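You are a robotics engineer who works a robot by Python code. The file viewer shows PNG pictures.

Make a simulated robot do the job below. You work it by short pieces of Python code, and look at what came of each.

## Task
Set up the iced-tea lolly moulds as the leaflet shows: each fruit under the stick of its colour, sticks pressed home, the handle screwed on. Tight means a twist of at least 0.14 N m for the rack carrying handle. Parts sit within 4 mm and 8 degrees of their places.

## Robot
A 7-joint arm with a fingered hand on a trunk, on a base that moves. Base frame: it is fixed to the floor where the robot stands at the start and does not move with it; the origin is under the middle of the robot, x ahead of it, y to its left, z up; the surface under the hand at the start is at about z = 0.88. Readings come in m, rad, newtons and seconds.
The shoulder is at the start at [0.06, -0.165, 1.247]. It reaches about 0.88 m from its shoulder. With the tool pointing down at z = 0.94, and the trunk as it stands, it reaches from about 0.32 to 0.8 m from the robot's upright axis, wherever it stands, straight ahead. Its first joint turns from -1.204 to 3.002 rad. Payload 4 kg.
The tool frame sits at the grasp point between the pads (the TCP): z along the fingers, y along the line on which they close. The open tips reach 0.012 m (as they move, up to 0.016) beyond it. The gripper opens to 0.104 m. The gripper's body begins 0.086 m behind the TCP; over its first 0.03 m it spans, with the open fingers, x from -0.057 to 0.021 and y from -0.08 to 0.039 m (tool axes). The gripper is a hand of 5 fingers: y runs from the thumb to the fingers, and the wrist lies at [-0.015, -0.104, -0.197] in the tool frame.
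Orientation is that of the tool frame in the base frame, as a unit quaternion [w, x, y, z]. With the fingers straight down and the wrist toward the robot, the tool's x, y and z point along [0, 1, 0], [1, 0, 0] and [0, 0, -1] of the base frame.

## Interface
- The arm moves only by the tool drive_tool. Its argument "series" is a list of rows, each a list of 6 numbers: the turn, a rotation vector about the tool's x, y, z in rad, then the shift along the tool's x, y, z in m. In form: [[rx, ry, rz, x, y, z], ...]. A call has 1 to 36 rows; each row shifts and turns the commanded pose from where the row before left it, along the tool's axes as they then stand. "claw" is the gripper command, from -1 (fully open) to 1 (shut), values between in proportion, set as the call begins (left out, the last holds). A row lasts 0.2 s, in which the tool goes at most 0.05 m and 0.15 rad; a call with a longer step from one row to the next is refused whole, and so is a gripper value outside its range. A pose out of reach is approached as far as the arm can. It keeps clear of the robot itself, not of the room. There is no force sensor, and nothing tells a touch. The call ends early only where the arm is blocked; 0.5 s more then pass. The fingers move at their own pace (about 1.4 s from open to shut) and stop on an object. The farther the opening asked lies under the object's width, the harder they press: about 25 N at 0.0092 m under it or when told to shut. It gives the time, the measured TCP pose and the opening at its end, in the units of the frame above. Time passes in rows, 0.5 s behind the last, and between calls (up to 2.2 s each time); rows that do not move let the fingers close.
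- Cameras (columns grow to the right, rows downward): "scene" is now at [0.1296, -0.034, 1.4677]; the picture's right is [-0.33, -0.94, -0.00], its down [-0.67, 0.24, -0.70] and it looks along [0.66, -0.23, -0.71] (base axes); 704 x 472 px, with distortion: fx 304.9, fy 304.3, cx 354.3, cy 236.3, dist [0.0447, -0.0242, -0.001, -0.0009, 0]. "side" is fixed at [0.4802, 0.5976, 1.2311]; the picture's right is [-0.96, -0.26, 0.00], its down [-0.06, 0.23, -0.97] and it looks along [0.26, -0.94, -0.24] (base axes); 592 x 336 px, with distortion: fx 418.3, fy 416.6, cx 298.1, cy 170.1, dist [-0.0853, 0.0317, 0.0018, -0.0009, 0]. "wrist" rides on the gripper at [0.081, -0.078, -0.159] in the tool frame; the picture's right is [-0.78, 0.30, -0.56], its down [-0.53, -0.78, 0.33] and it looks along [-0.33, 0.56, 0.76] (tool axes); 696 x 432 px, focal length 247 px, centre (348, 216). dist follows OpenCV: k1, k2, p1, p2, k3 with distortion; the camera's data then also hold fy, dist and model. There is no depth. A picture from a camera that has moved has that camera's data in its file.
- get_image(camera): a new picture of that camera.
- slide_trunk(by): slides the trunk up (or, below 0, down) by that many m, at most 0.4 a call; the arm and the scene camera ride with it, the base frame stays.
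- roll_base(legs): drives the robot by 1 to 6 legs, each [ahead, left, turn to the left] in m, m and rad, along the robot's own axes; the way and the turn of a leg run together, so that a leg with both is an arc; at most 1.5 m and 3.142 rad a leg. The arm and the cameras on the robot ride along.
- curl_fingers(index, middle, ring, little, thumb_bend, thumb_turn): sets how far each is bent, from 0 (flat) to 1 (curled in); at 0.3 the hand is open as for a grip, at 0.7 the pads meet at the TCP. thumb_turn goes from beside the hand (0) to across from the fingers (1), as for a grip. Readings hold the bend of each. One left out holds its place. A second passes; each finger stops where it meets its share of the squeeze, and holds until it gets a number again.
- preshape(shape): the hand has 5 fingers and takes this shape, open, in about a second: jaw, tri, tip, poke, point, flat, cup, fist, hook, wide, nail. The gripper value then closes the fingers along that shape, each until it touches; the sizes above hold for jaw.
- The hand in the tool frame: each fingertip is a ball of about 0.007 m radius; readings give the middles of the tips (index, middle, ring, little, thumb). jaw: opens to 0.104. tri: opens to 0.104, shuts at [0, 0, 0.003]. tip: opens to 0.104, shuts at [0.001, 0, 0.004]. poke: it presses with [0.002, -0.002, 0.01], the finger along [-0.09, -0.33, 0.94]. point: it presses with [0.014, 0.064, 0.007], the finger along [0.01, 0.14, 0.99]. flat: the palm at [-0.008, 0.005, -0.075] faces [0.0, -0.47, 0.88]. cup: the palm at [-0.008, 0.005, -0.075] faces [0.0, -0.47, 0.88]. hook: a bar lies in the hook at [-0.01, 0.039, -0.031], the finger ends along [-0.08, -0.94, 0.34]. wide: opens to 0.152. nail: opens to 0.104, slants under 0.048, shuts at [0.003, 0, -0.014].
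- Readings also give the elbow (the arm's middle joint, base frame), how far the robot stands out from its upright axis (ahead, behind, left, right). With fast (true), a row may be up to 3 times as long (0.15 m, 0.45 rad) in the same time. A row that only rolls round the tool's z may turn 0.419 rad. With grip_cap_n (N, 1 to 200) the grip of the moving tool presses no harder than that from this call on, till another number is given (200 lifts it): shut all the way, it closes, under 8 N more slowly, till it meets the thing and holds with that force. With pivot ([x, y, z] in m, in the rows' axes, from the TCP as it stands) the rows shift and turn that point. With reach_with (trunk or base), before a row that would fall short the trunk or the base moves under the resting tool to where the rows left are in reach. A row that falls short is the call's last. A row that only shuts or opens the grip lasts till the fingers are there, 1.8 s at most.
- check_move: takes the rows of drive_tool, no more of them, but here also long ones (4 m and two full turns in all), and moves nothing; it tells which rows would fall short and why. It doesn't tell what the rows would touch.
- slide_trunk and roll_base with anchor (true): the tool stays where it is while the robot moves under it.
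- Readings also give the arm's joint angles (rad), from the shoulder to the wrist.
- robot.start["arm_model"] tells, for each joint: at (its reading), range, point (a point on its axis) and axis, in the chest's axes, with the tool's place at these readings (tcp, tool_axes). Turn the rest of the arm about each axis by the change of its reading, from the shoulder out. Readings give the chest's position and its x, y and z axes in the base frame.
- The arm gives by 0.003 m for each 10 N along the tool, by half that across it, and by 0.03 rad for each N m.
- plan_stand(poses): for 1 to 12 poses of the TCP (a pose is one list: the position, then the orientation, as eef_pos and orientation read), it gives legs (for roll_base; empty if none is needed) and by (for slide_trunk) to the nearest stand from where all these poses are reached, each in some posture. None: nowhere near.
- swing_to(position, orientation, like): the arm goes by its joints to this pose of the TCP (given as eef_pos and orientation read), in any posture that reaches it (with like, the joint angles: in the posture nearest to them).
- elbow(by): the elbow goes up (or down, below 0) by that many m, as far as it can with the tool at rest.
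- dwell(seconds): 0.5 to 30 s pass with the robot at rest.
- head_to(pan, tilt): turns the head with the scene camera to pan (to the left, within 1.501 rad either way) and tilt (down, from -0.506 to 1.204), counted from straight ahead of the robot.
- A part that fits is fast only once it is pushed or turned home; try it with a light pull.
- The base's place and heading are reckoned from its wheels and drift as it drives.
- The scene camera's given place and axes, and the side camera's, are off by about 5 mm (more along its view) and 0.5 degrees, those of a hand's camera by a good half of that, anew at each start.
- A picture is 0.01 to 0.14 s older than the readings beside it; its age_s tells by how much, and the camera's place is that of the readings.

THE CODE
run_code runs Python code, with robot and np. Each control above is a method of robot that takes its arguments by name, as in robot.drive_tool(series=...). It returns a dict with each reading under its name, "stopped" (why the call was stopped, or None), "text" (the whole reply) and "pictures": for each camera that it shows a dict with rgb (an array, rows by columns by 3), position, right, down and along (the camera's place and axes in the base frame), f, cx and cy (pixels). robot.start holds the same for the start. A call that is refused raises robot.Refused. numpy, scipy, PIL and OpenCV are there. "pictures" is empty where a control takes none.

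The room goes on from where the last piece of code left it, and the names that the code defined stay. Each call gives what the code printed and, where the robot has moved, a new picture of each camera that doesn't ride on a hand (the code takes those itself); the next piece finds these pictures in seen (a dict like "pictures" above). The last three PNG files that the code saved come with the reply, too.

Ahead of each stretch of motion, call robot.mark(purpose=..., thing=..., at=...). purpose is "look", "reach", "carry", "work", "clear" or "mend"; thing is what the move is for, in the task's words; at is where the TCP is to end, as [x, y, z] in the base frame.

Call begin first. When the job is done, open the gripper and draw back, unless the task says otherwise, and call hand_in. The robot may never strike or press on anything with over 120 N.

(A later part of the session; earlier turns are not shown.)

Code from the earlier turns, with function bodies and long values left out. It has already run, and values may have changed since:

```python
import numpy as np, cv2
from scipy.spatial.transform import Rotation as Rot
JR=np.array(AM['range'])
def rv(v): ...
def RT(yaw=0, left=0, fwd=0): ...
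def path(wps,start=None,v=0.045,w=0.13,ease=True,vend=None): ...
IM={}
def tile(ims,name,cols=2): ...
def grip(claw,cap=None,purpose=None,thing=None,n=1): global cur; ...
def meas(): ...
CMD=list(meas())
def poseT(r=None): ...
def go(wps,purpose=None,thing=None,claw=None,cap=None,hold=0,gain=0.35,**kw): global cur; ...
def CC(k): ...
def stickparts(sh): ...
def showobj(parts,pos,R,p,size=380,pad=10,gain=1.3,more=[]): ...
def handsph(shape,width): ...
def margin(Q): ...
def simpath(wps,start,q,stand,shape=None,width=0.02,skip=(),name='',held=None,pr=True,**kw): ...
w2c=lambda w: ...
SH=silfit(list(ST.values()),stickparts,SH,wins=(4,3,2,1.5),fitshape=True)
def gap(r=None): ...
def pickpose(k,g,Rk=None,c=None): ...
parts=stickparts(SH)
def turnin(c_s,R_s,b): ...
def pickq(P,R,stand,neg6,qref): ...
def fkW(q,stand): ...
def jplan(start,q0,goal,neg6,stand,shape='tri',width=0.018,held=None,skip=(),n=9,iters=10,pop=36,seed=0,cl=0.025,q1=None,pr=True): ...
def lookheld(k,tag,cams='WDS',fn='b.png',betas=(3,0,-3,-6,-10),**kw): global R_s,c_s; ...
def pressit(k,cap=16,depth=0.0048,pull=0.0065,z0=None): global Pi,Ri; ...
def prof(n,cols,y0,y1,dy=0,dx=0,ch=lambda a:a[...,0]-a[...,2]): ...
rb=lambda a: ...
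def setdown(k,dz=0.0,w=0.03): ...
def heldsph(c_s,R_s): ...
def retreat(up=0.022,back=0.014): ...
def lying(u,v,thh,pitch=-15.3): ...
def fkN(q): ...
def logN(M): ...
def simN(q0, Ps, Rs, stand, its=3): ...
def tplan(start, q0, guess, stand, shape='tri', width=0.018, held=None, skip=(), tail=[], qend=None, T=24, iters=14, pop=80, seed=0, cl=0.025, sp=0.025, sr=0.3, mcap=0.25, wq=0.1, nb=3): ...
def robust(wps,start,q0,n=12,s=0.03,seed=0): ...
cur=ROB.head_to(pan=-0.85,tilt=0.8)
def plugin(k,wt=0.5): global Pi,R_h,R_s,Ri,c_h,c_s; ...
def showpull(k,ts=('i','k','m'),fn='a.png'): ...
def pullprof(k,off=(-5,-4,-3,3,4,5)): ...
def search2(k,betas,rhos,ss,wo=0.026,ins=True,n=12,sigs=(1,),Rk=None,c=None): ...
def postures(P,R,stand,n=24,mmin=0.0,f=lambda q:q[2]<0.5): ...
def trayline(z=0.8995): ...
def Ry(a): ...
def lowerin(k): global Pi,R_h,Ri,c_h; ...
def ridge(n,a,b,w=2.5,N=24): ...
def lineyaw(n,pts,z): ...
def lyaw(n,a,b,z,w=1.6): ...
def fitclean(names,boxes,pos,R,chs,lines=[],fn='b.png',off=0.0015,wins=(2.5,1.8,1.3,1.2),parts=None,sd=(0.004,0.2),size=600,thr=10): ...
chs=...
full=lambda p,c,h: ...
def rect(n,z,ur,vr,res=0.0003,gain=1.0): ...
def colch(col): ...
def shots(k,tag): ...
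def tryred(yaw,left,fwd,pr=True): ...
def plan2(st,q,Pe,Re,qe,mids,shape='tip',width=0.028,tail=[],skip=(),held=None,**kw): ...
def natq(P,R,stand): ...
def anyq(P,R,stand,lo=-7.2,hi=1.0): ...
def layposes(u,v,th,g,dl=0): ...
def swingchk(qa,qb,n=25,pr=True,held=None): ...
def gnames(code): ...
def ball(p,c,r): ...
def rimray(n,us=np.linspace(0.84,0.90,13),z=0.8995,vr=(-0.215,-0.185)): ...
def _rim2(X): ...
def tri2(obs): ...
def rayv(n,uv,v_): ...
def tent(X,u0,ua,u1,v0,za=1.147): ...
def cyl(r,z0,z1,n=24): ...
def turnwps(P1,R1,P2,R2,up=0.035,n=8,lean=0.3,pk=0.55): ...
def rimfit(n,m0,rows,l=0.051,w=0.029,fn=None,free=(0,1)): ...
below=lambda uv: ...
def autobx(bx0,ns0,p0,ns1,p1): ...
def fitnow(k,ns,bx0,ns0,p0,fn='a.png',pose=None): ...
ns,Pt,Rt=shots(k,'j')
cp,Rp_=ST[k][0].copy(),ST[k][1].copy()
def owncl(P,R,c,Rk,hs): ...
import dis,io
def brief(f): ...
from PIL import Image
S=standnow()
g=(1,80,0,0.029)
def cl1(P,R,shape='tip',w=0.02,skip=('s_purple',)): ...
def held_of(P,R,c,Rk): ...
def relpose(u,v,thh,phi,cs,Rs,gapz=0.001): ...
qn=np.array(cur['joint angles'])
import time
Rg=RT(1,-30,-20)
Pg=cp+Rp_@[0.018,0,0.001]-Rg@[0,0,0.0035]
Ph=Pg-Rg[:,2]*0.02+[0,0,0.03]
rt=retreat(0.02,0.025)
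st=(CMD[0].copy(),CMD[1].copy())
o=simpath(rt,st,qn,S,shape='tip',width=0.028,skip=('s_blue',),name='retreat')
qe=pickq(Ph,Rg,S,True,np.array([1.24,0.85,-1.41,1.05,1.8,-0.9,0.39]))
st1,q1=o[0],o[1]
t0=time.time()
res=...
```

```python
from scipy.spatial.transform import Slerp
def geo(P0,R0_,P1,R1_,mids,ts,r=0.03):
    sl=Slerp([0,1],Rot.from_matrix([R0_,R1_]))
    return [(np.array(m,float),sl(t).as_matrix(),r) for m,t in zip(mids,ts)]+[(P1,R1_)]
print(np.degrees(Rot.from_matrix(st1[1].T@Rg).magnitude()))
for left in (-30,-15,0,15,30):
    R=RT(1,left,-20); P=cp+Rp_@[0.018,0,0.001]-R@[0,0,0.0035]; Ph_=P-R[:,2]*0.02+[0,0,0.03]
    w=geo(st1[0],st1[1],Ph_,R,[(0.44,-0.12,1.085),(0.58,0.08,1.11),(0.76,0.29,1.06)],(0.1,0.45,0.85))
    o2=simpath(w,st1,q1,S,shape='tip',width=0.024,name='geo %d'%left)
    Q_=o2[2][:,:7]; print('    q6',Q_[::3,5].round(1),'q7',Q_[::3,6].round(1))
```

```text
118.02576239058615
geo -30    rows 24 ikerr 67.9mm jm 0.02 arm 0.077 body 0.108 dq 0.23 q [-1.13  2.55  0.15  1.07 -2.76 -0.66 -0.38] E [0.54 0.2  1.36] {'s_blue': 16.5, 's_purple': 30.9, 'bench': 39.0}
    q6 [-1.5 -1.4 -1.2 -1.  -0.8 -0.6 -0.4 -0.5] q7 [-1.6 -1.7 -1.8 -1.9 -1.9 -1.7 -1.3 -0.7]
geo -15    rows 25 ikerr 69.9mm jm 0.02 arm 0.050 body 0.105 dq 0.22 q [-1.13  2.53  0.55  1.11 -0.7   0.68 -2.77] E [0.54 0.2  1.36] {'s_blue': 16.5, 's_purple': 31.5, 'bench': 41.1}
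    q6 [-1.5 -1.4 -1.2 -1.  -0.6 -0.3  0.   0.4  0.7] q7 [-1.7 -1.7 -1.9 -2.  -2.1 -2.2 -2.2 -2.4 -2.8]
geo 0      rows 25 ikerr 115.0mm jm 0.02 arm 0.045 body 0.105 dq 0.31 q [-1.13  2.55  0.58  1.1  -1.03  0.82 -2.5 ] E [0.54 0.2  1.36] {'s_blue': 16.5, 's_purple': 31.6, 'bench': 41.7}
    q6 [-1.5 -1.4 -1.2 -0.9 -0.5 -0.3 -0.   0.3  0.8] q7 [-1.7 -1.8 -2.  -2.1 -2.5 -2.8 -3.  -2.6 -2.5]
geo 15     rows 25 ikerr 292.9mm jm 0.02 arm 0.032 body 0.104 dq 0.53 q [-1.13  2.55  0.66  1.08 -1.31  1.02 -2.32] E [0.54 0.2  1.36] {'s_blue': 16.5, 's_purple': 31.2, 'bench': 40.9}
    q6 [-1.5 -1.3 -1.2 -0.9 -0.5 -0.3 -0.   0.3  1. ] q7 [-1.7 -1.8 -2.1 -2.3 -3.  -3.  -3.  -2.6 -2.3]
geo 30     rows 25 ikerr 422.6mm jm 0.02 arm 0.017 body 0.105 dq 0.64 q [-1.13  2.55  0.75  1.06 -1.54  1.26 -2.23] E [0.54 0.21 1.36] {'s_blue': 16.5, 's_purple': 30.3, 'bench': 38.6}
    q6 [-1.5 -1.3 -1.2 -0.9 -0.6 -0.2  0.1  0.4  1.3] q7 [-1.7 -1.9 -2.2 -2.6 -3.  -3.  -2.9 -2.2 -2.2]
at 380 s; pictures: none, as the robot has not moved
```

```python
W1=[(w[0],w[1]) for w in res]
o2=simpath(W1+[(Ph,Rg)],st1,q1,S,shape='tip',width=0.024,name='transit')
robust(W1+[(Ph,Rg)],st1,q1)
o3=simpath([(Pg,Rg)],o2[0],o2[1],S,shape='tip',width=0.022,skip=('s_purple',),name='down')
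cs_,Rs_=held_of(Pg,Rg,cp,Rp_)
hld=heldsph(cs_,Rs_)
def about(P,R,w,piv):
    D=rv(w); return piv+D@(P-piv), D@R
Pa=Pg+[0.010,0,0.002]; Pb,Rb=about(Pg+[0.022,0,0.008],Rg,[0,-np.radians(10),0],Pg+[0.022,0,0.008])
Pc,Rc=about(Pg+[0.024,-0.005,0.05],Rg,[0,-np.radians(12),0],Pg+[0.024,-0.005,0.05])
for (u_,v_,thh) in ((0.665,0.25,0),(0.665,0.22,30),(0.665,0.12,30),(0.67,0.12,50),(0.67,0.08,60)):
    print('---',u_,v_,thh)
    P1,R1,c1,Rk1=relpose(u_,v_,thh,27,cs_,Rs_)
    sl=Slerp([0,1],Rot.from_matrix([Rc,R1]))
    w=[(Pa,Rg,0.004),(Pb,Rb,0.008),(Pc,Rc,0.02),((Pc+P1)/2+[0,0,0.075],sl(0.5).as_matrix(),0.04),(P1+[0,0,0.055],sl(0.95).as_matrix(),0.02),(P1,R1)]
    o4=simpath(w,o3[0],o3[1],S,shape='tip',width=0.009,skip=('s_purple',),name='carry',held=hld)
    c,Rk=lying(u_,v_,thh)[:2]
    P2,R2=pickpose('purple',g,Rk=Rk,c=c)
    sl=Slerp([0,1],Rot.from_matrix([R1,R2]))
    w=[(P1-R1[:,2]*0.03+[0,0,0.015],R1,0.015),((P1+P2)/2+[0,0,0.06],sl(0.5).as_matrix(),0.03),(P2-R2[:,2]*0.035,R2,0.01),(P2,R2)]
    o5=simpath(w,o4[0],o4[1],S,shape='tip',width=0.034,skip=('s_purple',),name='regrip')
```

```text
transit    rows 37 ikerr 0.0mm jm 0.25 arm 0.089 body 0.149 dq 0.13 q [ 1.16  0.84 -1.09  1.06  1.62 -1.09  0.43] E [0.52 0.13 1.17] {'s_blue': 14.9, 's_green': 21.7, 's_purple': 30.9}
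robust q range [ 1.13  0.83 -1.12  1.04  1.58 -1.14  0.39  0.24] [ 1.17  0.85 -1.03  1.08  1.64 -1.07  0.45  0.26]
down       rows 2 ikerr 0.0mm jm 0.96 arm 0.129 body 0.159 dq 0.04 q [ 1.08  0.82 -1.1   1.05  1.61 -1.01  0.41] E [0.52 0.14 1.15] {'bench': 11.5, 'legs': 17.8, 'rim': 24.5}
--- 0.665 0.25 0
carry      rows 19 ikerr 0.0mm jm 0.36 arm 0.100 body 0.157 dq 0.13 q [ 1.2   1.05 -1.5   1.86  0.89 -1.6   0.76] E [0.49 0.08 1.19] {'bench': 0.8, 'legs': 8.2, 'rim': 9.6}
regrip     rows 19 ikerr 15.4mm jm 0.02 arm 0.110 body 0.162 dq 0.12 q [ 1.37  0.78 -1.76  1.25  1.35 -1.95  2.21] E [0.54 0.16 1.2 ] {'bench': 8.4, 'floor': 11.8, 'counter': 15.9}
--- 0.665 0.22 30
carry      rows 21 ikerr 0.0mm jm 0.43 arm 0.107 body 0.157 dq 0.12 q [ 1.1   1.26 -1.44  2.04  0.8  -1.32  0.29] E [0.43 0.03 1.2 ] {'bench': 0.9, 'legs': 8.2, 'rim': 9.6}
regrip     rows 19 ikerr 14.8mm jm 0.02 arm 0.120 body 0.164 dq 0.12 q [ 1.15  0.9  -1.47  1.56  0.87 -1.97  1.83] E [0.51 0.12 1.16] {'bench': 2.3, 'floor': 11.8, 'counter': 15.9}
--- 0.665 0.12 30
carry      rows 22 ikerr 0.0mm jm 0.49 arm 0.107 body 0.157 dq 0.12 q [ 1.01  1.5  -1.39  1.99  0.87 -1.09  0.1 ] E [ 0.37 -0.01  1.23] {'bench': 0.8, 'legs': 8.2, 'rim': 9.6}
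regrip     rows 19 ikerr 0.0mm jm 0.09 arm 0.120 body 0.172 dq 0.13 q [ 0.98  1.1  -1.27  1.57  0.76 -1.87  1.64] E [0.46 0.06 1.16] {'bench': 1.2, 'floor': 11.8, 'counter': 15.9}
--- 0.67 0.12 50
carry      rows 23 ikerr 0.0mm jm 0.48 arm 0.111 body 0.157 dq 0.12 q [ 0.95  1.59 -1.38  2.01  0.96 -0.87 -0.29] E [ 0.35 -0.02  1.25] {'bench': 0.8, 'legs': 8.2, 'rim': 9.6}
regrip     rows 19 ikerr 0.0mm jm 0.24 arm 0.116 body 0.175 dq 0.16 q [ 0.94  1.18 -1.29  1.75  0.63 -1.72  1.46] E [0.44 0.04 1.17] {'bench': -0.7, 'floor': 11.8, 'counter': 15.9}
--- 0.67 0.08 60
carry      rows 24 ikerr 0.0mm jm 0.55 arm 0.113 body 0.157 dq 0.12 q [ 0.91  1.69 -1.38  1.94  1.17 -0.67 -0.67] E [ 0.32 -0.03  1.27] {'bench': 0.7, 'legs': 8.2, 'rim': 9.6}
regrip     rows 19 ikerr 0.0mm jm 0.43 arm 0.127 body 0.180 dq 0.19 q [ 0.94  1.32 -1.35  1.82  0.6  -1.52  1.35] E [0.41 0.01 1.2 ] {'bench': 3.5, 'floor': 11.8, 'counter': 15.9}
at 380 s; pictures: none, as the robot has not moved
```

```python
Wt=rt+W1[:-1]+[(Ph+[0,0,0.012],Rg)]
rows=path(Wt,w=0.146,v=0.048)[0]; print(len(rows))
o2=simpath(Wt,st,qn,S,shape='tip',width=0.028,skip=(),name='transit',w=0.146,v=0.048)
o2=simpath(Wt,st,qn,S,shape='tip',width=0.028,skip=('s_blue',),name='transit',w=0.146,v=0.048)
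```

```text
35
transit    rows 35 ikerr 0.0mm jm 0.25 arm 0.090 body 0.149 dq 0.14 q [ 1.18  0.85 -1.09  1.07  1.62 -1.11  0.44] E [0.52 0.13 1.17] {'s_blue': 4.9, 'cups': 21.1, 's_green': 21.7}
transit    rows 35 ikerr 0.0mm jm 0.25 arm 0.090 body 0.149 dq 0.14 q [ 1.18  0.85 -1.09  1.07  1.62 -1.11  0.44] E [0.52 0.13 1.17] {'cups': 21.1, 's_green': 21.7, 'rack': 36.3}
at 380 s; pictures: none, as the robot has not moved
```

```python
go(Wt,'reach','purple stick',w=0.146,v=0.048)
print(np.array(cur['joint angles']),poseT(cur)[0])
ns,Pt,Rt=shots('purple','a')
print(ns)
parts=stickparts(SH)
tile([showobj(parts,cp,Rp_,CC(n),size=600,pad=25) for n in ns],'a.png',cols=3)
Image.fromarray(IM[ns[0]]['rgb']).resize((1392,864),Image.LANCZOS).save('b.png')
```

```text
Traceback (most recent call last):
  File "code286", line 1, in <module>
    go(Wt,'reach','purple stick',w=0.146,v=0.048)
    ~~^^^^^^^^^^^^^^^^^^^^^^^^^^^^^^^^^^^^^^^^^^^
  File "code273", line 3, in brief
    c=f.__code__
      ^^^^^^^^^^
AttributeError: 'dict' object has no attribute '__code__'. Did you mean: '__doc__'?
at 389 s; pictures: scene, side
```

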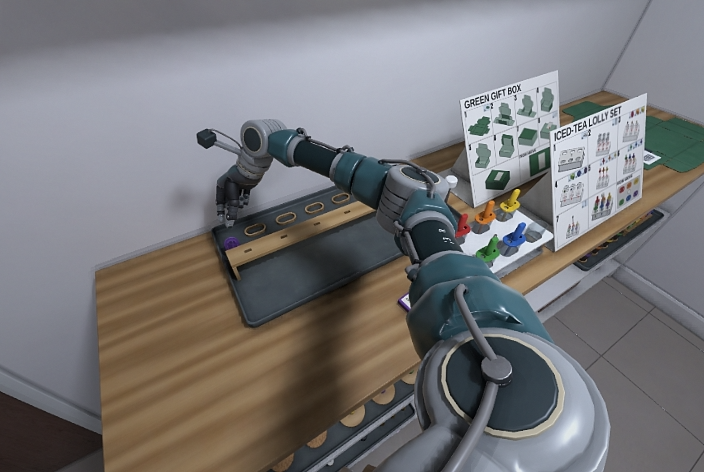

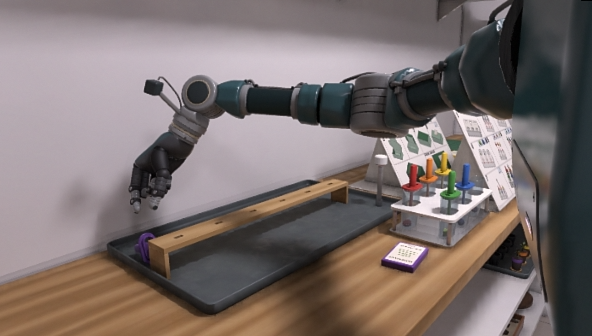

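```python
import types
def gl(code):
    s={i.argval for i in dis.get_instructions(code) if i.opname in('LOAD_GLOBAL','STORE_GLOBAL')}
    for x in code.co_consts:
        if hasattr(x,'co_code'): s|=gl(x)
    return s
mine=set('n f b s g o r R P c w res rt st geo about relpose held_of cl1 parts Pi_ Ri_ hsT Pa Pb Pc Rb Rc W1 Wt c0 Rk0 cs Rs hld rows qn qI qe q1 st1 u_ v_ thh phi left sl neg q_ t0 pt Q_ brief Pg Rg Ph Ph_ P1 R1 P2 R2 c1 Rk Rk1 cs_ Rs_ o2 o3 o4 o5 gl'.split())
for nm,fn in list(globals().items()):
    if isinstance(fn,types.FunctionType) and fn.__code__.co_filename.startswith('code'):
        x=gl(fn.__code__)&mine
        if x: print(nm,fn.__code__.co_filename,x)
ins=[(i.opname,i.argrepr) for i in dis.get_instructions(go)]
j=[i for i,x in enumerate(ins) if 'drive_tool' in x[1]][0]
print(' | '.join('%s %s'%(a.replace('LOAD_','L').replace('STORE_','S'),b_2) for a,b_2 in ins[j-2:]))
```

```text
fetchcup code24 {'Rg'}
fitcup code22 {'Rg'}
fitcupW code23 {'Rg'}
tryred code206 {'st1'}
gl code287 {'gl'}
SSUBSCR  | LGLOBAL ROB | LATTR drive_tool | PUSH_NULL  | LCONST () | LCONST 'series' | LFAST_LFAST rows, i | LFAST i | LCONST 36 | BINARY_OP + | BINARY_SLICE  | BUILD_MAP  | LFAST a | DICT_MERGE  | CALL_FUNCTION_EX  | SGLOBAL cur | LGLOBAL cur | LCONST 'stopped' | BINARY_SUBSCR  | TO_BOOL  | POP_JUMP_IF_TRUE to L5 | JUMP_BACKWARD to L2 | POP_TOP  | JUMP_FORWARD to L7 | END_FOR  | POP_TOP  | LGLOBAL meas + NULL | CALL  | UNPACK_SEQUENCE  | SFAST_SFAST P, R | LGLOBAL brief + NULL | LGLOBAL cur | CALL  | POP_TOP  | LFAST_LFAST P, Q | LCONST -1 | BINARY_SUBSCR  | BINARY_OP - | SFAST e | LGLOBAL Rot | LATTR from_matrix + NULL|self | LFAST_LFAST R, RR | LCONST -1 | BINARY_SUBSCR  | LATTR T | BINARY_OP @ | CALL  | LATTR as_rotvec + NULL|self | CALL  | SFAST w | LGLOBAL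 print + NULL | LCONST '  err mm' | LFAST e | LCONST 1000 | BINARY_OP * | LATTR round + NULL|self | LCONST 1 | CALL  | LCONST 'deg' | LGLOBAL np | LATTR degrees + NULL|self | LFAST w | CALL  | LATTR round + NULL|self | LCONST 2 | CALL  | LCONST 'rows' | LGLOBAL len + NULL | LFAST rows | CALL  | LCONST ' eef-cam' | LGLOBAL _poseR + NULL | LGLOBAL cur | CALL  | LCONST 0 | BINARY_SUBSCR  | LFAST P | BINARY_OP - | LCONST 2000 | BINARY_OP * | LATTR round + NULL|self | LCONST 1 | CALL  | CALL  | POP_TOP  | LGLOBAL cur | LCONST 'stopped' | BINARY_SUBSCR  | TO_BOOL  | POP_JUMP_IF_FALSE to L8 | LCONST 1 | SFAST gain | LGLOBAL print + NULL | LGLOBAL cur | LCONST 'text' | BINARY_SUBSCR  | CALL  | POP_TOP  | LFAST Q | LCONST -1 | BINARY_SUBSCR  | LFAST_LFAST gain, e | BINARY_OP * | BINARY_OP + | LGLOBAL CMD | LCONST 0 | SSUBSCR  | LGLOBAL rv + NULL | LFAST gain | LFAST w | BINARY_OP * | CALL  | LFAST RR | LCONST -1 | BINARY_SUBSCR  | BINARY_OP @ | LGLOBAL CMD | LCONST 1 | SSUBSCR  | LGLOBAL LOG | LATTR append + NULL|self | LFAST Q | LCONST -1 | BINARY_SUBSCR  | LFAST e | LFAST w | BUILD_TUPLE  | CALL  | POP_TOP  | LGLOBAL cur | RETURN_VALUE
at 389 s; pictures: none, as the robot has not moved
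```

```python
def brief(r):
    P,R=poseT(r)
    print('t %.1f stop %s P'%(r['time_s'],r['stopped']),P.round(4),'w %.4f'%r['width'],'q',np.round(r['joint angles'],2))
P,R=meas(); brief(cur)
e=P-Wt[-1][0]; w=Rot.from_matrix(R@Wt[-1][1].T).as_rotvec(); print(e*1000,np.degrees(w))
CMD[0]=Wt[-1][0]+0.35*e; CMD[1]=rv(0.35*w)@Wt[-1][1]
ns,Pt,Rt=shots('purple','a')
print(ns)
parts=stickparts(SH)
tile([showobj(parts,cp,Rp_,CC(n),size=600,pad=25) for n in ns],'a.png',cols=3)
Image.fromarray(IM[ns[0]]['rgb']).resize((1392,864),Image.LANCZOS).save('b.png')
```

```text
t 388.5 stop None P [0.8444 0.3799 0.9905] w 0.0272 q [ 1.17  0.86 -1.07  1.11  1.59 -1.13  0.47]
[-0.8318  0.8303  0.0668] [0.0721 0.113  0.0648]
['Wapurple', 'Dapurple', 'Sapurple']
at 389 s; pictures: a.png, b.png
```

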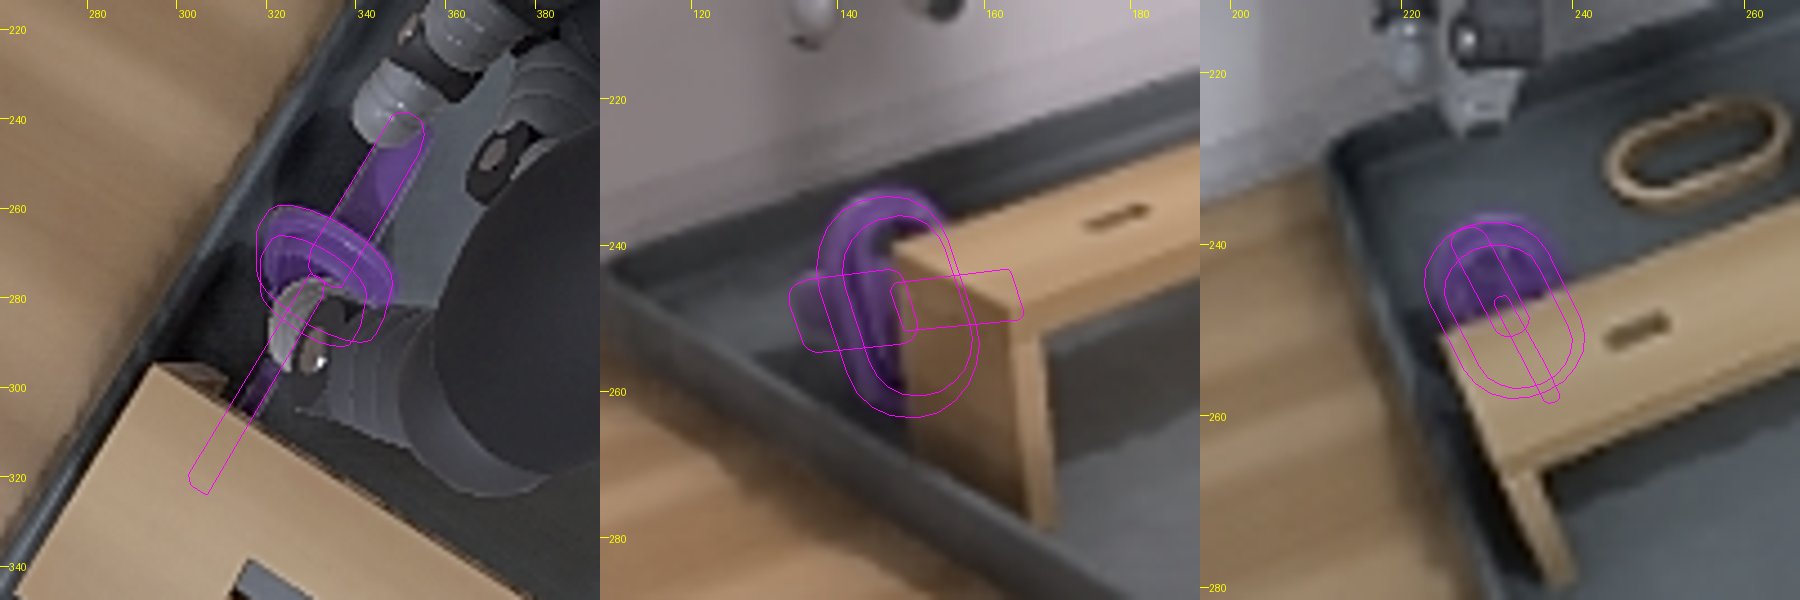

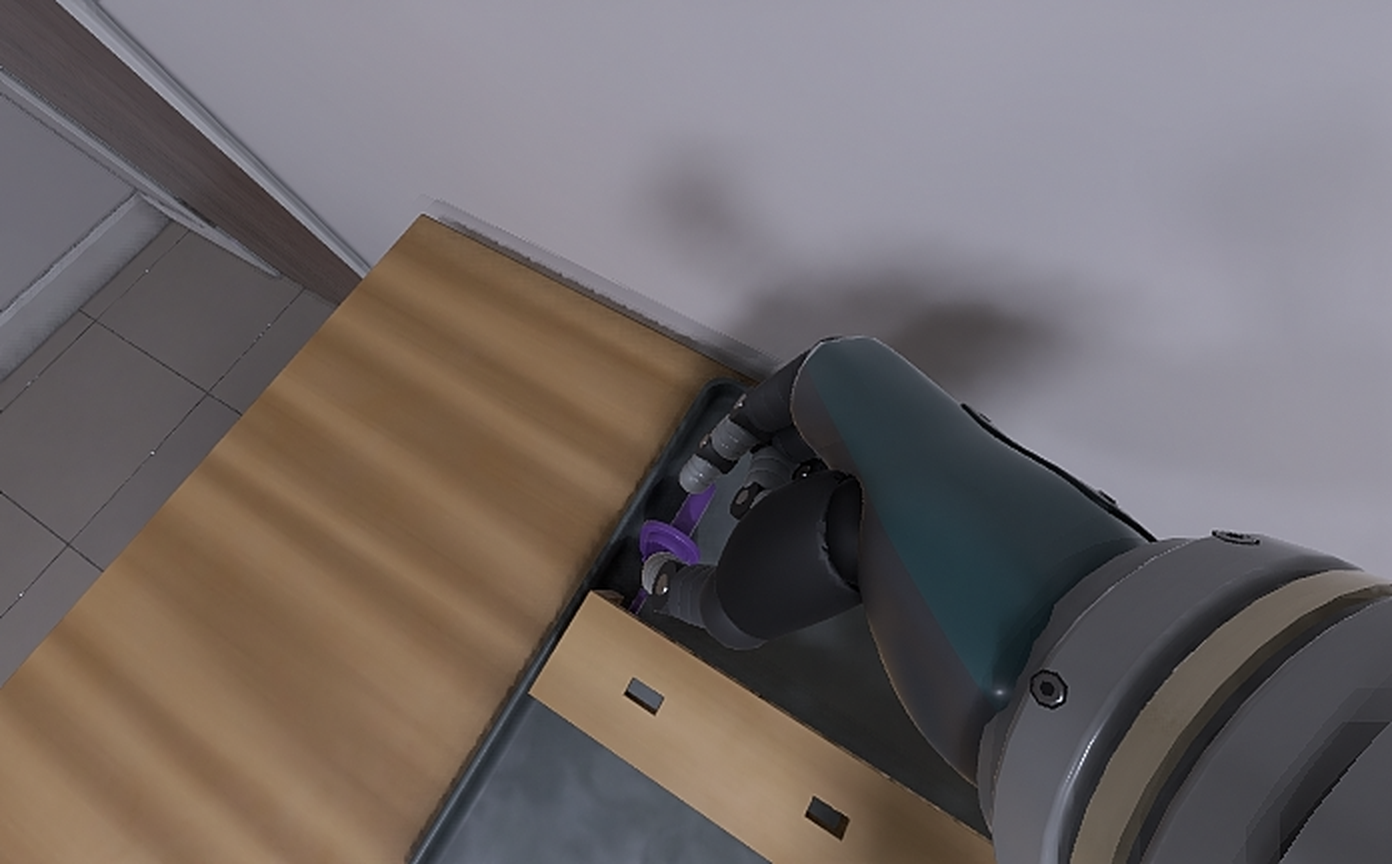

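```python
print({a:b_ for a,b_ in [(x,type(y)) for x,y in chs.items()]})
im=IM['Wapurple']['rgb'].astype(float)
for (x,y) in ((340,266),(349,252),(325,272),(330,250),(360,270),(315,285)): print((x,y),im[y,x])
f=chs['blue']; print([ (i.opname,i.argrepr) for i in dis.get_instructions(f)])
print([ (i.opname,i.argrepr) for i in dis.get_instructions(fitclean)][60:260])
```

```text
{'dark': <class 'function'>, 'g': <class 'function'>, 'lum': <class 'function'>, 'r': <class 'function'>, 'red': <class 'function'>, 'orange': <class 'function'>, 'yellow': <class 'function'>, 'blue': <class 'function'>, 'b2': <class 'function'>}
(340, 266) [ 84.  62. 118.]
(349, 252) [ 71.  47. 108.]
(325, 272) [45. 27. 74.]
(330, 250) [15. 17. 21.]
(360, 270) [61. 66. 73.]
(315, 285) [21. 22. 24.]
[('RESUME', ''), ('LOAD_FAST', 'a'), ('LOAD_CONST', '(Ellipsis, 2)'), ('BINARY_SUBSCR', ''), ('LOAD_ATTR', 'astype + NULL|self'), ('LOAD_GLOBAL', 'float'), ('CALL', ''), ('LOAD_FAST', 'a'), ('LOAD_CONST', '(Ellipsis, 0)'), ('BINARY_SUBSCR', ''), ('BINARY_OP', '-'), ('LOAD_CONST', '1.5'), ('BINARY_OP', '*'), ('RETURN_VALUE', '')]
[('LOAD_GLOBAL', 'CC + NULL'), ('LOAD_FAST', 'n'), ('CALL', ''), ('LIST_APPEND', ''), ('JUMP_BACKWARD', 'to L4'), ('END_FOR', ''), ('POP_TOP', ''), ('SWAP', ''), ('STORE_FAST', 'n'), ('STORE_DEREF', 'cams'), ('LOAD_GLOBAL', 'len + NULL'), ('LOAD_DEREF', 'cams'), ('CALL', ''), ('STORE_DEREF', 'n'), ('LOAD_GLOBAL', 'np'), ('LOAD_ATTR', 'zeros + NULL|self'), ('LOAD_CONST', '6'), ('LOAD_CONST', '3'), ('LOAD_DEREF', 'n'), ('BINARY_OP', '*'), ('BINARY_OP', '+'), ('LOAD_GLOBAL', 'len + NULL'), ('LOAD_DEREF', 'lines'), ('CALL', ''), ('BINARY_OP', '+'), ('CALL', ''), ('STORE_FAST', 'y'), ('LOAD_FAST', 'R'), ('LOAD_FAST', 'pos'), ('BUILD_TUPLE', ''), ('LOAD_CONST', '<code object <lambda>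 at 0x7ff08ec1f930, file "code190", line 4>'), ('MAKE_FUNCTION', ''), ('SET_FUNCTION_ATTRIBUTE', 'closure'), ('STORE_DEREF', 'pose'), ('LOAD_CONST', '<code object <lambda> at 0x7ff08eb8fcc0, file "code190", line 5>'), ('MAKE_FUNCTION', ''), ('STORE_DEREF', 'sh'), ('LOAD_FAST', 'wins'), ('GET_ITER', ''), ('EXTENDED_ARG', ''), ('FOR_ITER', 'to L15'), ('STORE_DEREF', 'w'), ('BUILD_LIST', ''), ('STORE_DEREF', 'D'), ('LOAD_DEREF', 'pose'), ('PUSH_NULL', ''), ('LOAD_FAST', 'y'), ('CALL', ''), ('UNPACK_SEQUENCE', ''), ('STORE_FAST', 'P_'), ('STORE_FAST', 'R_'), ('LOAD_GLOBAL', 'enumerate + NULL'), ('LOAD_DEREF', 'cams'), ('CALL', ''), ('GET_ITER', ''), ('EXTENDED_ARG', ''), ('FOR_ITER', 'to L14'), ('UNPACK_SEQUENCE', ''), ('STORE_FAST', 'i'), ('STORE_FAST', 'p'), ('LOAD_GLOBAL', 'silh + NULL'), ('LOAD_FAST', 'parts'), ('LOAD_FAST', 'P_'), ('LOAD_DEREF', 'sh'), ('PUSH_NULL', ''), ('LOAD_FAST', 'y'), ('LOAD_FAST', 'i'), ('LOAD_FAST', 'p'), ('CALL', ''), ('BINARY_OP', '+'), ('LOAD_FAST', 'R_'), ('LOAD_FAST', 'p'), ('LOAD_FAST', 'p'), ('LOAD_CONST', "'cam'"), ('BINARY_SUBSCR', ''), ('LOAD_CONST', "'wrist'"), ('COMPARE_OP', 'bool(==)'), ('POP_JUMP_IF_FALSE', 'to L8'), ('LOAD_CONST', '1.0'), ('JUMP_FORWARD', 'to L9'), ('LOAD_CONST', '0.7'), ('CALL', ''), ('STORE_FAST', 'Sx'), ('LOAD_FAST', 'Sx'), ('LOAD_CONST', 'None'), ('LOAD_CONST', 'None'), ('BUILD_SLICE', ''), ('LOAD_CONST', '0'), ('BUILD_TUPLE', ''), ('BINARY_SUBSCR', ''), ('LOAD_ATTR', 'astype + NULL|self'), ('LOAD_GLOBAL', 'int'), ('CALL', ''), ('STORE_FAST', 'kk'), ('LOAD_FAST_LOAD_FAST', 'Vv, offs'), ('LOAD_FAST', 'kk'), ('BINARY_SUBSCR', ''), ('LOAD_FAST', 'Sx'), ('LOAD_CONST', 'None'), ('LOAD_CONST', 'None'), ('BUILD_SLICE', ''), ('LOAD_CONST', '1'), ('BUILD_TUPLE', ''), ('BINARY_SUBSCR', ''), ('LOAD_ATTR', 'astype + NULL|self'),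 ('LOAD_GLOBAL', 'int'), ('CALL', ''), ('BINARY_OP', '+'), ('BINARY_SUBSCR', ''), ('LOAD_CONST', '1'), ('LOAD_FAST', 'Sx'), ('LOAD_CONST', 'None'), ('LOAD_CONST', 'None'), ('BUILD_SLICE', ''), ('LOAD_CONST', '3'), ('LOAD_CONST', '4'), ('BUILD_SLICE', ''), ('BUILD_TUPLE', ''), ('BINARY_SUBSCR', ''), ('BINARY_OP', '-'), ('BINARY_OP', '*'), ('LOAD_FAST_LOAD_FAST', 'Vv, offs'), ('LOAD_FAST', 'kk'), ('BINARY_SUBSCR', ''), ('LOAD_FAST', 'Sx'), ('LOAD_CONST', 'None'), ('LOAD_CONST', 'None'), ('BUILD_SLICE', ''), ('LOAD_CONST', '2'), ('BUILD_TUPLE', ''), ('BINARY_SUBSCR', ''), ('LOAD_ATTR', 'astype + NULL|self'), ('LOAD_GLOBAL', 'int'), ('CALL', ''), ('BINARY_OP', '+'), ('BINARY_SUBSCR', ''), ('LOAD_FAST', 'Sx'), ('LOAD_CONST', 'None'), ('LOAD_CONST', 'None'), ('BUILD_SLICE', ''), ('LOAD_CONST', '3'), ('LOAD_CONST', '4'), ('BUILD_SLICE', ''), ('BUILD_TUPLE', ''), ('BINARY_SUBSCR', ''), ('BINARY_OP', '*'), ('BINARY_OP', '+'), ('STORE_FAST', 'Xl'), ('LOAD_FAST', 'Sx'), ('LOAD_CONST', 'None'), ('LOAD_CONST', 'None'), ('BUILD_SLICE', ''), ('LOAD_CONST', '4'), ('LOAD_CONST', '6'), ('BUILD_SLICE', ''), ('BUILD_TUPLE', ''), ('BINARY_SUBSCR', ''), ('STORE_FAST', 'uv'), ('LOAD_FAST', 'Sx'), ('LOAD_CONST', 'None'), ('LOAD_CONST', 'None'), ('BUILD_SLICE', ''), ('LOAD_CONST', '6'), ('LOAD_CONST', '8'), ('BUILD_SLICE', ''), ('BUILD_TUPLE', ''), ('BINARY_SUBSCR', ''), ('STORE_FAST', 'n2'), ('BUILD_LIST', ''), ('STORE_FAST', 'A'), ('BUILD_LIST', ''), ('STORE_FAST', 'B'), ('BUILD_LIST', ''), ('STORE_FAST', 'Cc'), ('LOAD_FAST', 'boxes'), ('LOAD_FAST', 'i'), ('BINARY_SUBSCR', ''), ('GET_ITER', ''), ('EXTENDED_ARG', ''), ('FOR_ITER', 'to L13'), ('UNPACK_SEQUENCE', ''), ('STORE_FAST', 'x0'), ('STORE_FAST', 'y0'), ('STORE_FAST', 'x1'), ('STORE_FAST', 'y1'), ('STORE_FAST', 'ch'), ('LOAD_FAST', 'chs'),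 ('LOAD_FAST', 'ch'), ('BINARY_SUBSCR', ''), ('PUSH_NULL', ''), ('LOAD_FAST', 'p'), ('LOAD_CONST', "'rgb'"), ('BINARY_SUBSCR', ''), ('CALL', ''), ('STORE_DEREF', 'g_'), ('LOAD_FAST', 'uv'), ('LOAD_CONST', 'None'), ('LOAD_CONST', 'None'), ('BUILD_SLICE', ''), ('LOAD_CONST', '0')]
at 389 s; pictures: none, as the robot has not moved
```

```python
chs['purple']=lambda a:(0.45*a[...,0].astype(float)+0.55*a[...,2]-a[...,1])*2.0
boxes=[[(314,256,332,278,'purple'),(338,256,352,282,'purple'),(340,244,358,258,'purple'),(333,247,345,259,'purple'),(312,296,324,306,'purple')],
       [(130,228,156,243,'purple'),(130,243,146,266,'purple')],
       [(218,232,242,248,'purple')]]
out=fitclean(ns,boxes,cp,Rp_,chs,fn='a.png',sd=(0.003,0.08))
print([np.round(x,4) if hasattr(x,'round') else x for x in out[:2]])
```

```text
n [118, 68, 45] med 0.13 offs [-0.  -0.   0.2  0.   0.2 -0.5] bias [0.06 0.18 0.03] sd [0.1 0.1 0.4 0.4 0.3 0.2]
[array([0.8307, 0.3876, 0.9134]), array([[ 0.3069,  0.0274,  0.9513],
       [ 0.0376, -0.9992,  0.0167],
       [ 0.951 ,  0.0307, -0.3077]])]
at 389 s; pictures: a.png
```

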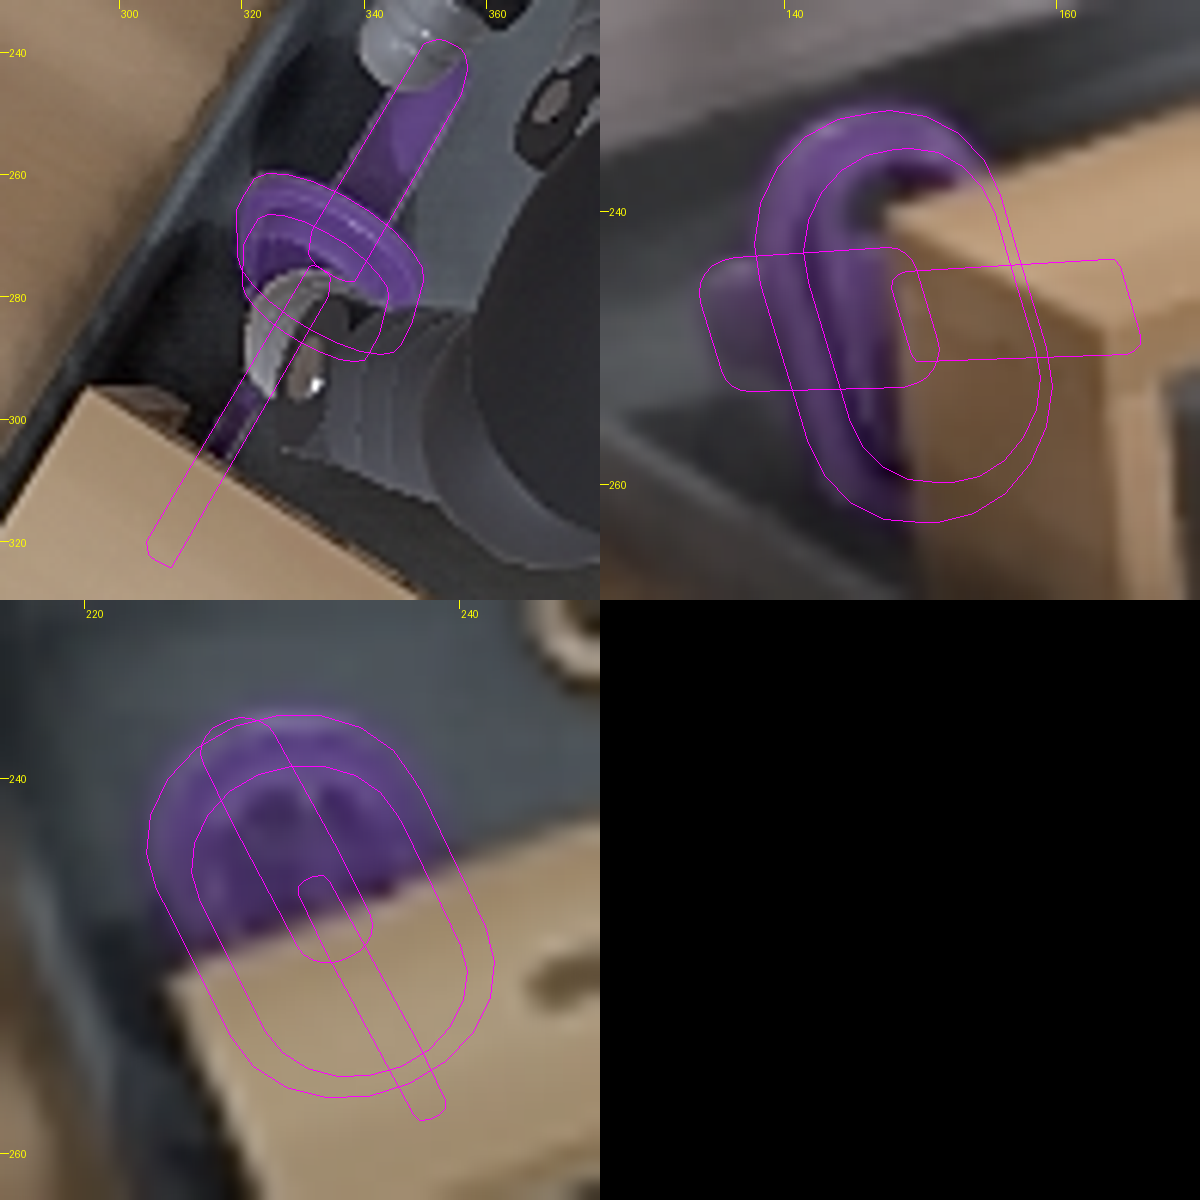

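```python
cp,Rp_=out[0].copy(),out[1].copy()
Pg=cp+Rp_@[0.018,0,0.001]-Rg@[0.001,0,0.0035]
print(Pg, cur['fingertips'])
qn=np.array(cur['joint angles'])
w=[(Pg+Rp_[:,0]*0.018,Rg,0.008),(Pg,Rg)]
simpath(w,(CMD[0],CMD[1]),qn,S,shape='tip',width=0.022,skip=('s_purple',),name='down')
Q_=path(w)[1]; print([round(1000*owncl(p,Rg,cp,Rp_,handsph('tip',0.022)),1) for p in Q_])
go(w,'reach','purple stick',claw=w2c(0.022),v=0.03)
ns2,Pt,Rt=shots('purple','b')
tile([showobj(parts,cp,Rp_,CC(n),size=600,pad=25) for n in ns2],'a.png',cols=3)
print(Rp_.T@(Pt+Rt@[0.001,0,0.0035]-cp)*1000)
```

```text
[0.8384 0.3858 0.9326] [[0.001, 0.0225, 0.0042], [-0.0095, -0.0041, -0.0468], [-0.0251, -0.0075, -0.0565], [-0.036, -0.0075, -0.0615], [0.0005, -0.0218, 0.003]]
down       rows 7 ikerr 0.0mm jm 0.89 arm 0.126 body 0.158 dq 0.04 q [ 1.07  0.81 -1.07  1.05  1.6  -1.02  0.41] E [0.52 0.14 1.15] {'bench': 11.9, 'legs': 19.5, 'rim': 26.3}
[np.float64(40.2), np.float64(37.9), np.float64(33.3), np.float64(26.5), np.float64(17.9), np.float64(10.3), np.float64(6.1)]
t 390.2 stop None P [0.8374 0.3858 0.9339] w 0.0233 q [ 1.09  0.84 -1.1   1.09  1.6  -1.02  0.43]
  err mm [-1.1  0.4  0.7] deg [0.05 0.15 0.18] rows 7  eef-cam [ 0.1 -0.7  1.4]
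[18.1978 -0.2798  0.1288]
at 390 s; pictures: scene, side, a.png
```

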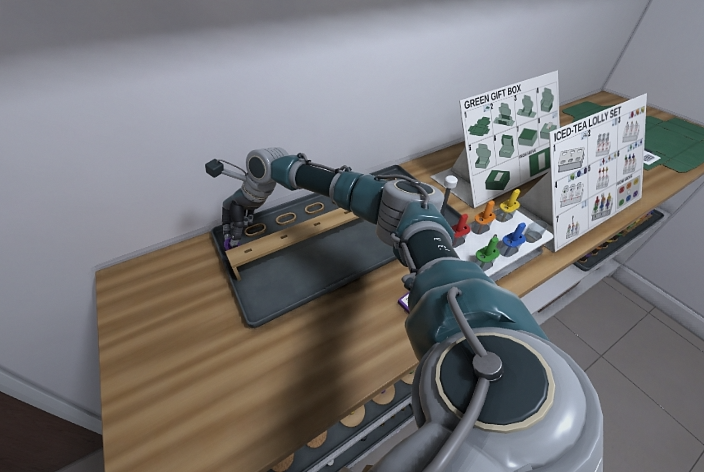

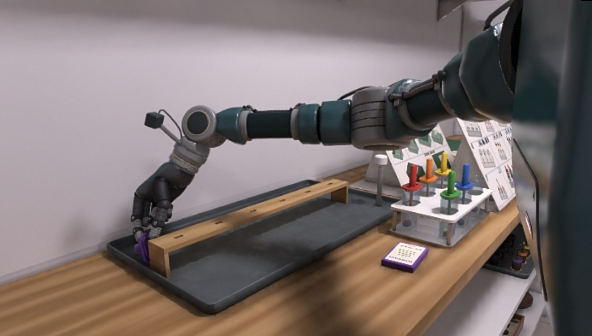

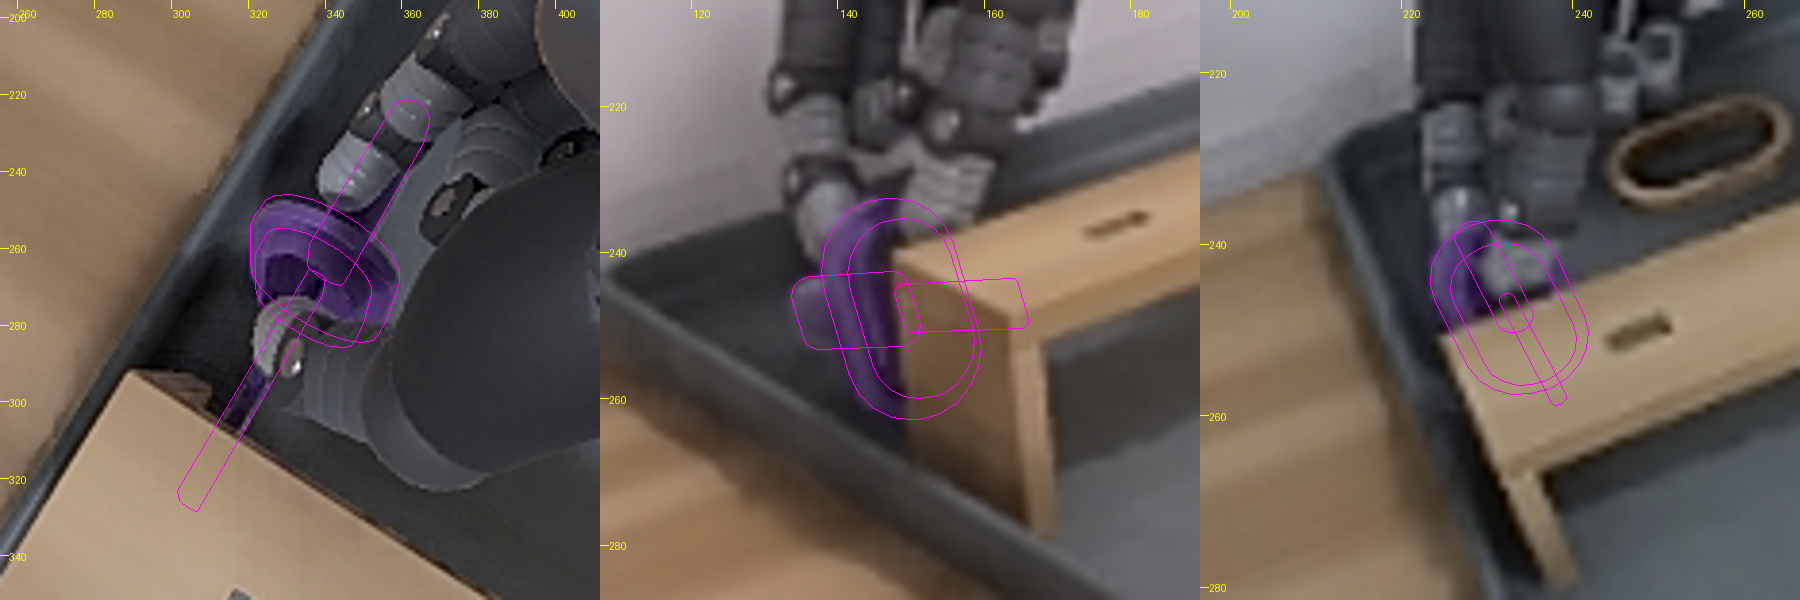

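```python
grip(1,9,'reach','purple stick')
print(gap(),cur['fingertips'])
ns3,Pt,Rt=shots('purple','c')
tile([showobj(parts,cp,Rp_,CC(n),size=600,pad=25) for n in ns3],'a.png',cols=3)
```

```text
t 391.9 stop None P [0.8373 0.3862 0.9335] w 0.0051 q [ 1.09  0.84 -1.1   1.09  1.6  -1.02  0.44]
  tips [[0.0023, 0.0066, 0.0045], [-0.0088, -0.0022, -0.0522], [-0.0248, -0.0067, -0.0602], [-0.0354, -0.0078, -0.0658], [0.0006, -0.0101, 0.0026]] [0.7, 0.96, 0.98, 0.99, 0.68, 1.0]
0.0024 [[0.0023, 0.0066, 0.0045], [-0.0088, -0.0022, -0.0522], [-0.0248, -0.0067, -0.0602], [-0.0354, -0.0078, -0.0658], [0.0006, -0.0101, 0.0026]]
at 392 s; pictures: scene, side, a.png
```

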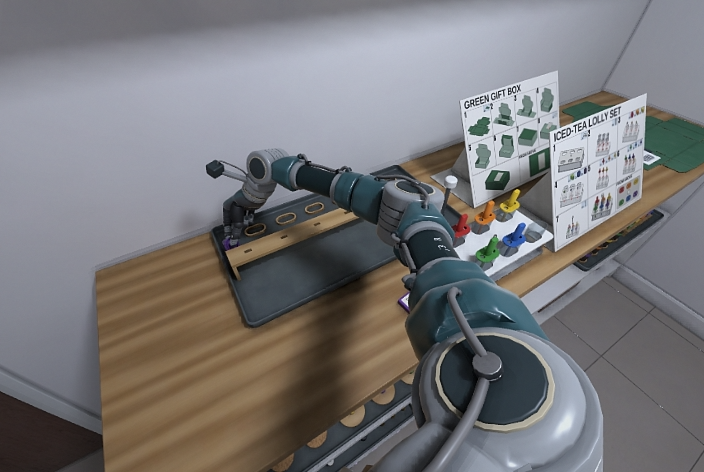

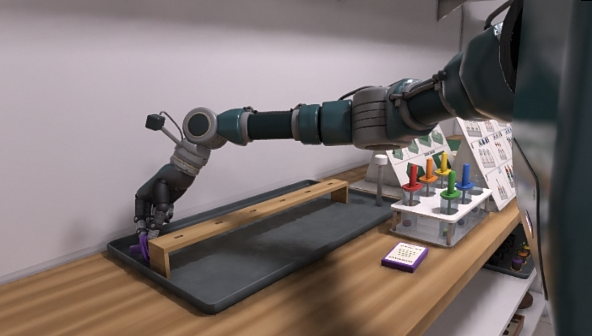

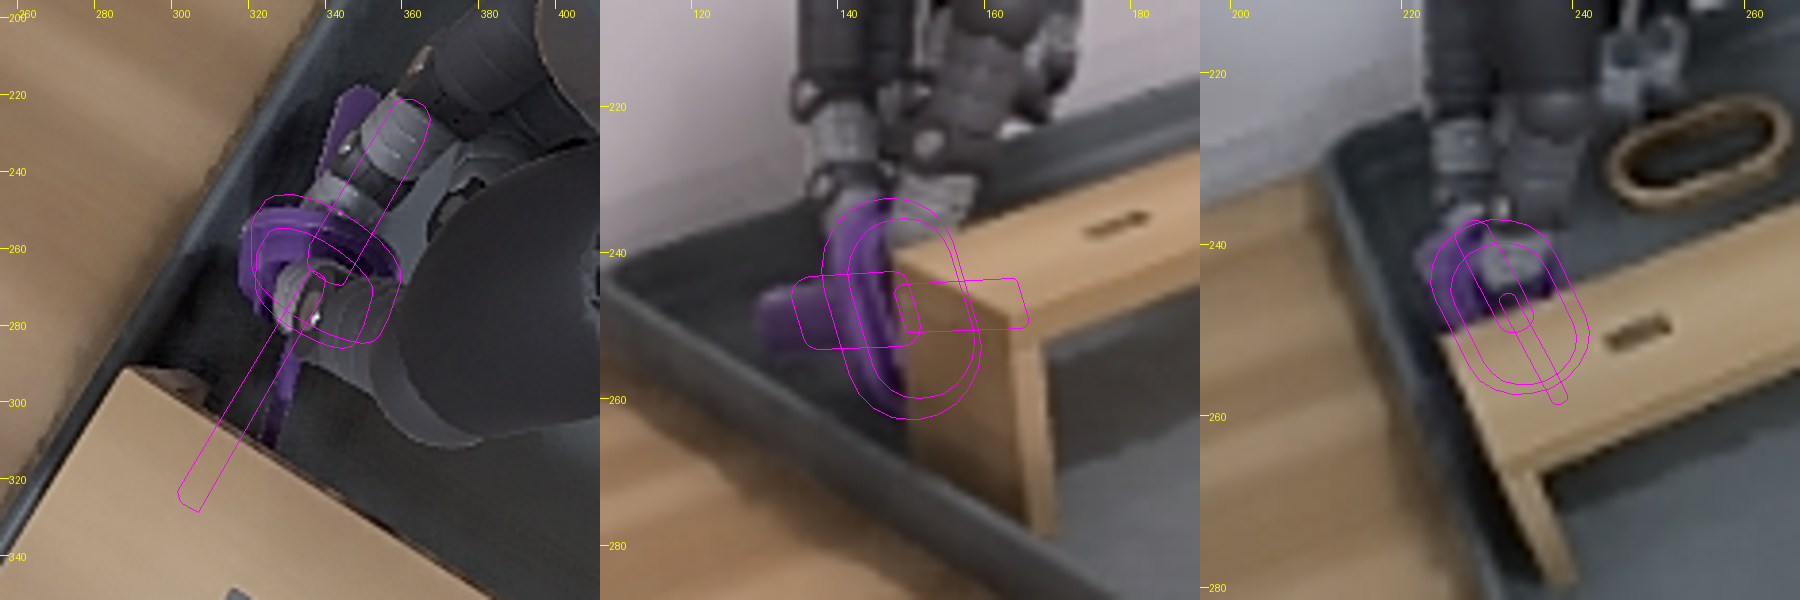

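```python
R_g=rv([0,0,np.radians(15)])@Rp_; c_g=cp+[0,0.001,0]
boxes=[[(314,244,334,280,'purple'),(334,214,349,242,'purple'),(344,214,356,224,'purple'),(320,292,336,308,'purple'),(352,254,362,270,'purple')],
       [(126,241,139,257,'purple'),(136,243,146,266,'purple')],
       [(218,236,226,250,'purple')]]
out=fitclean(ns3,boxes,c_g,R_g,chs,fn='a.png',sd=(0.003,0.15),wins=(4,3,2,1.5,1.2))
print([np.round(x,4) for x in out[:2]])
```

```text
n [133, 55, 19] med 0.21 offs [-0.  -0.  -0.1 -1.   0.8 -0.3] bias [-0.21 -0.39 -0.21] sd [0.1 0.1 0.4 0.3 0.2 0.1]
[array([0.8297, 0.388 , 0.9139]), array([[ 0.3108,  0.2597,  0.9143],
       [ 0.0076, -0.9626,  0.2708],
       [ 0.9504, -0.0772, -0.3012]])]
at 392 s; pictures: a.png
```

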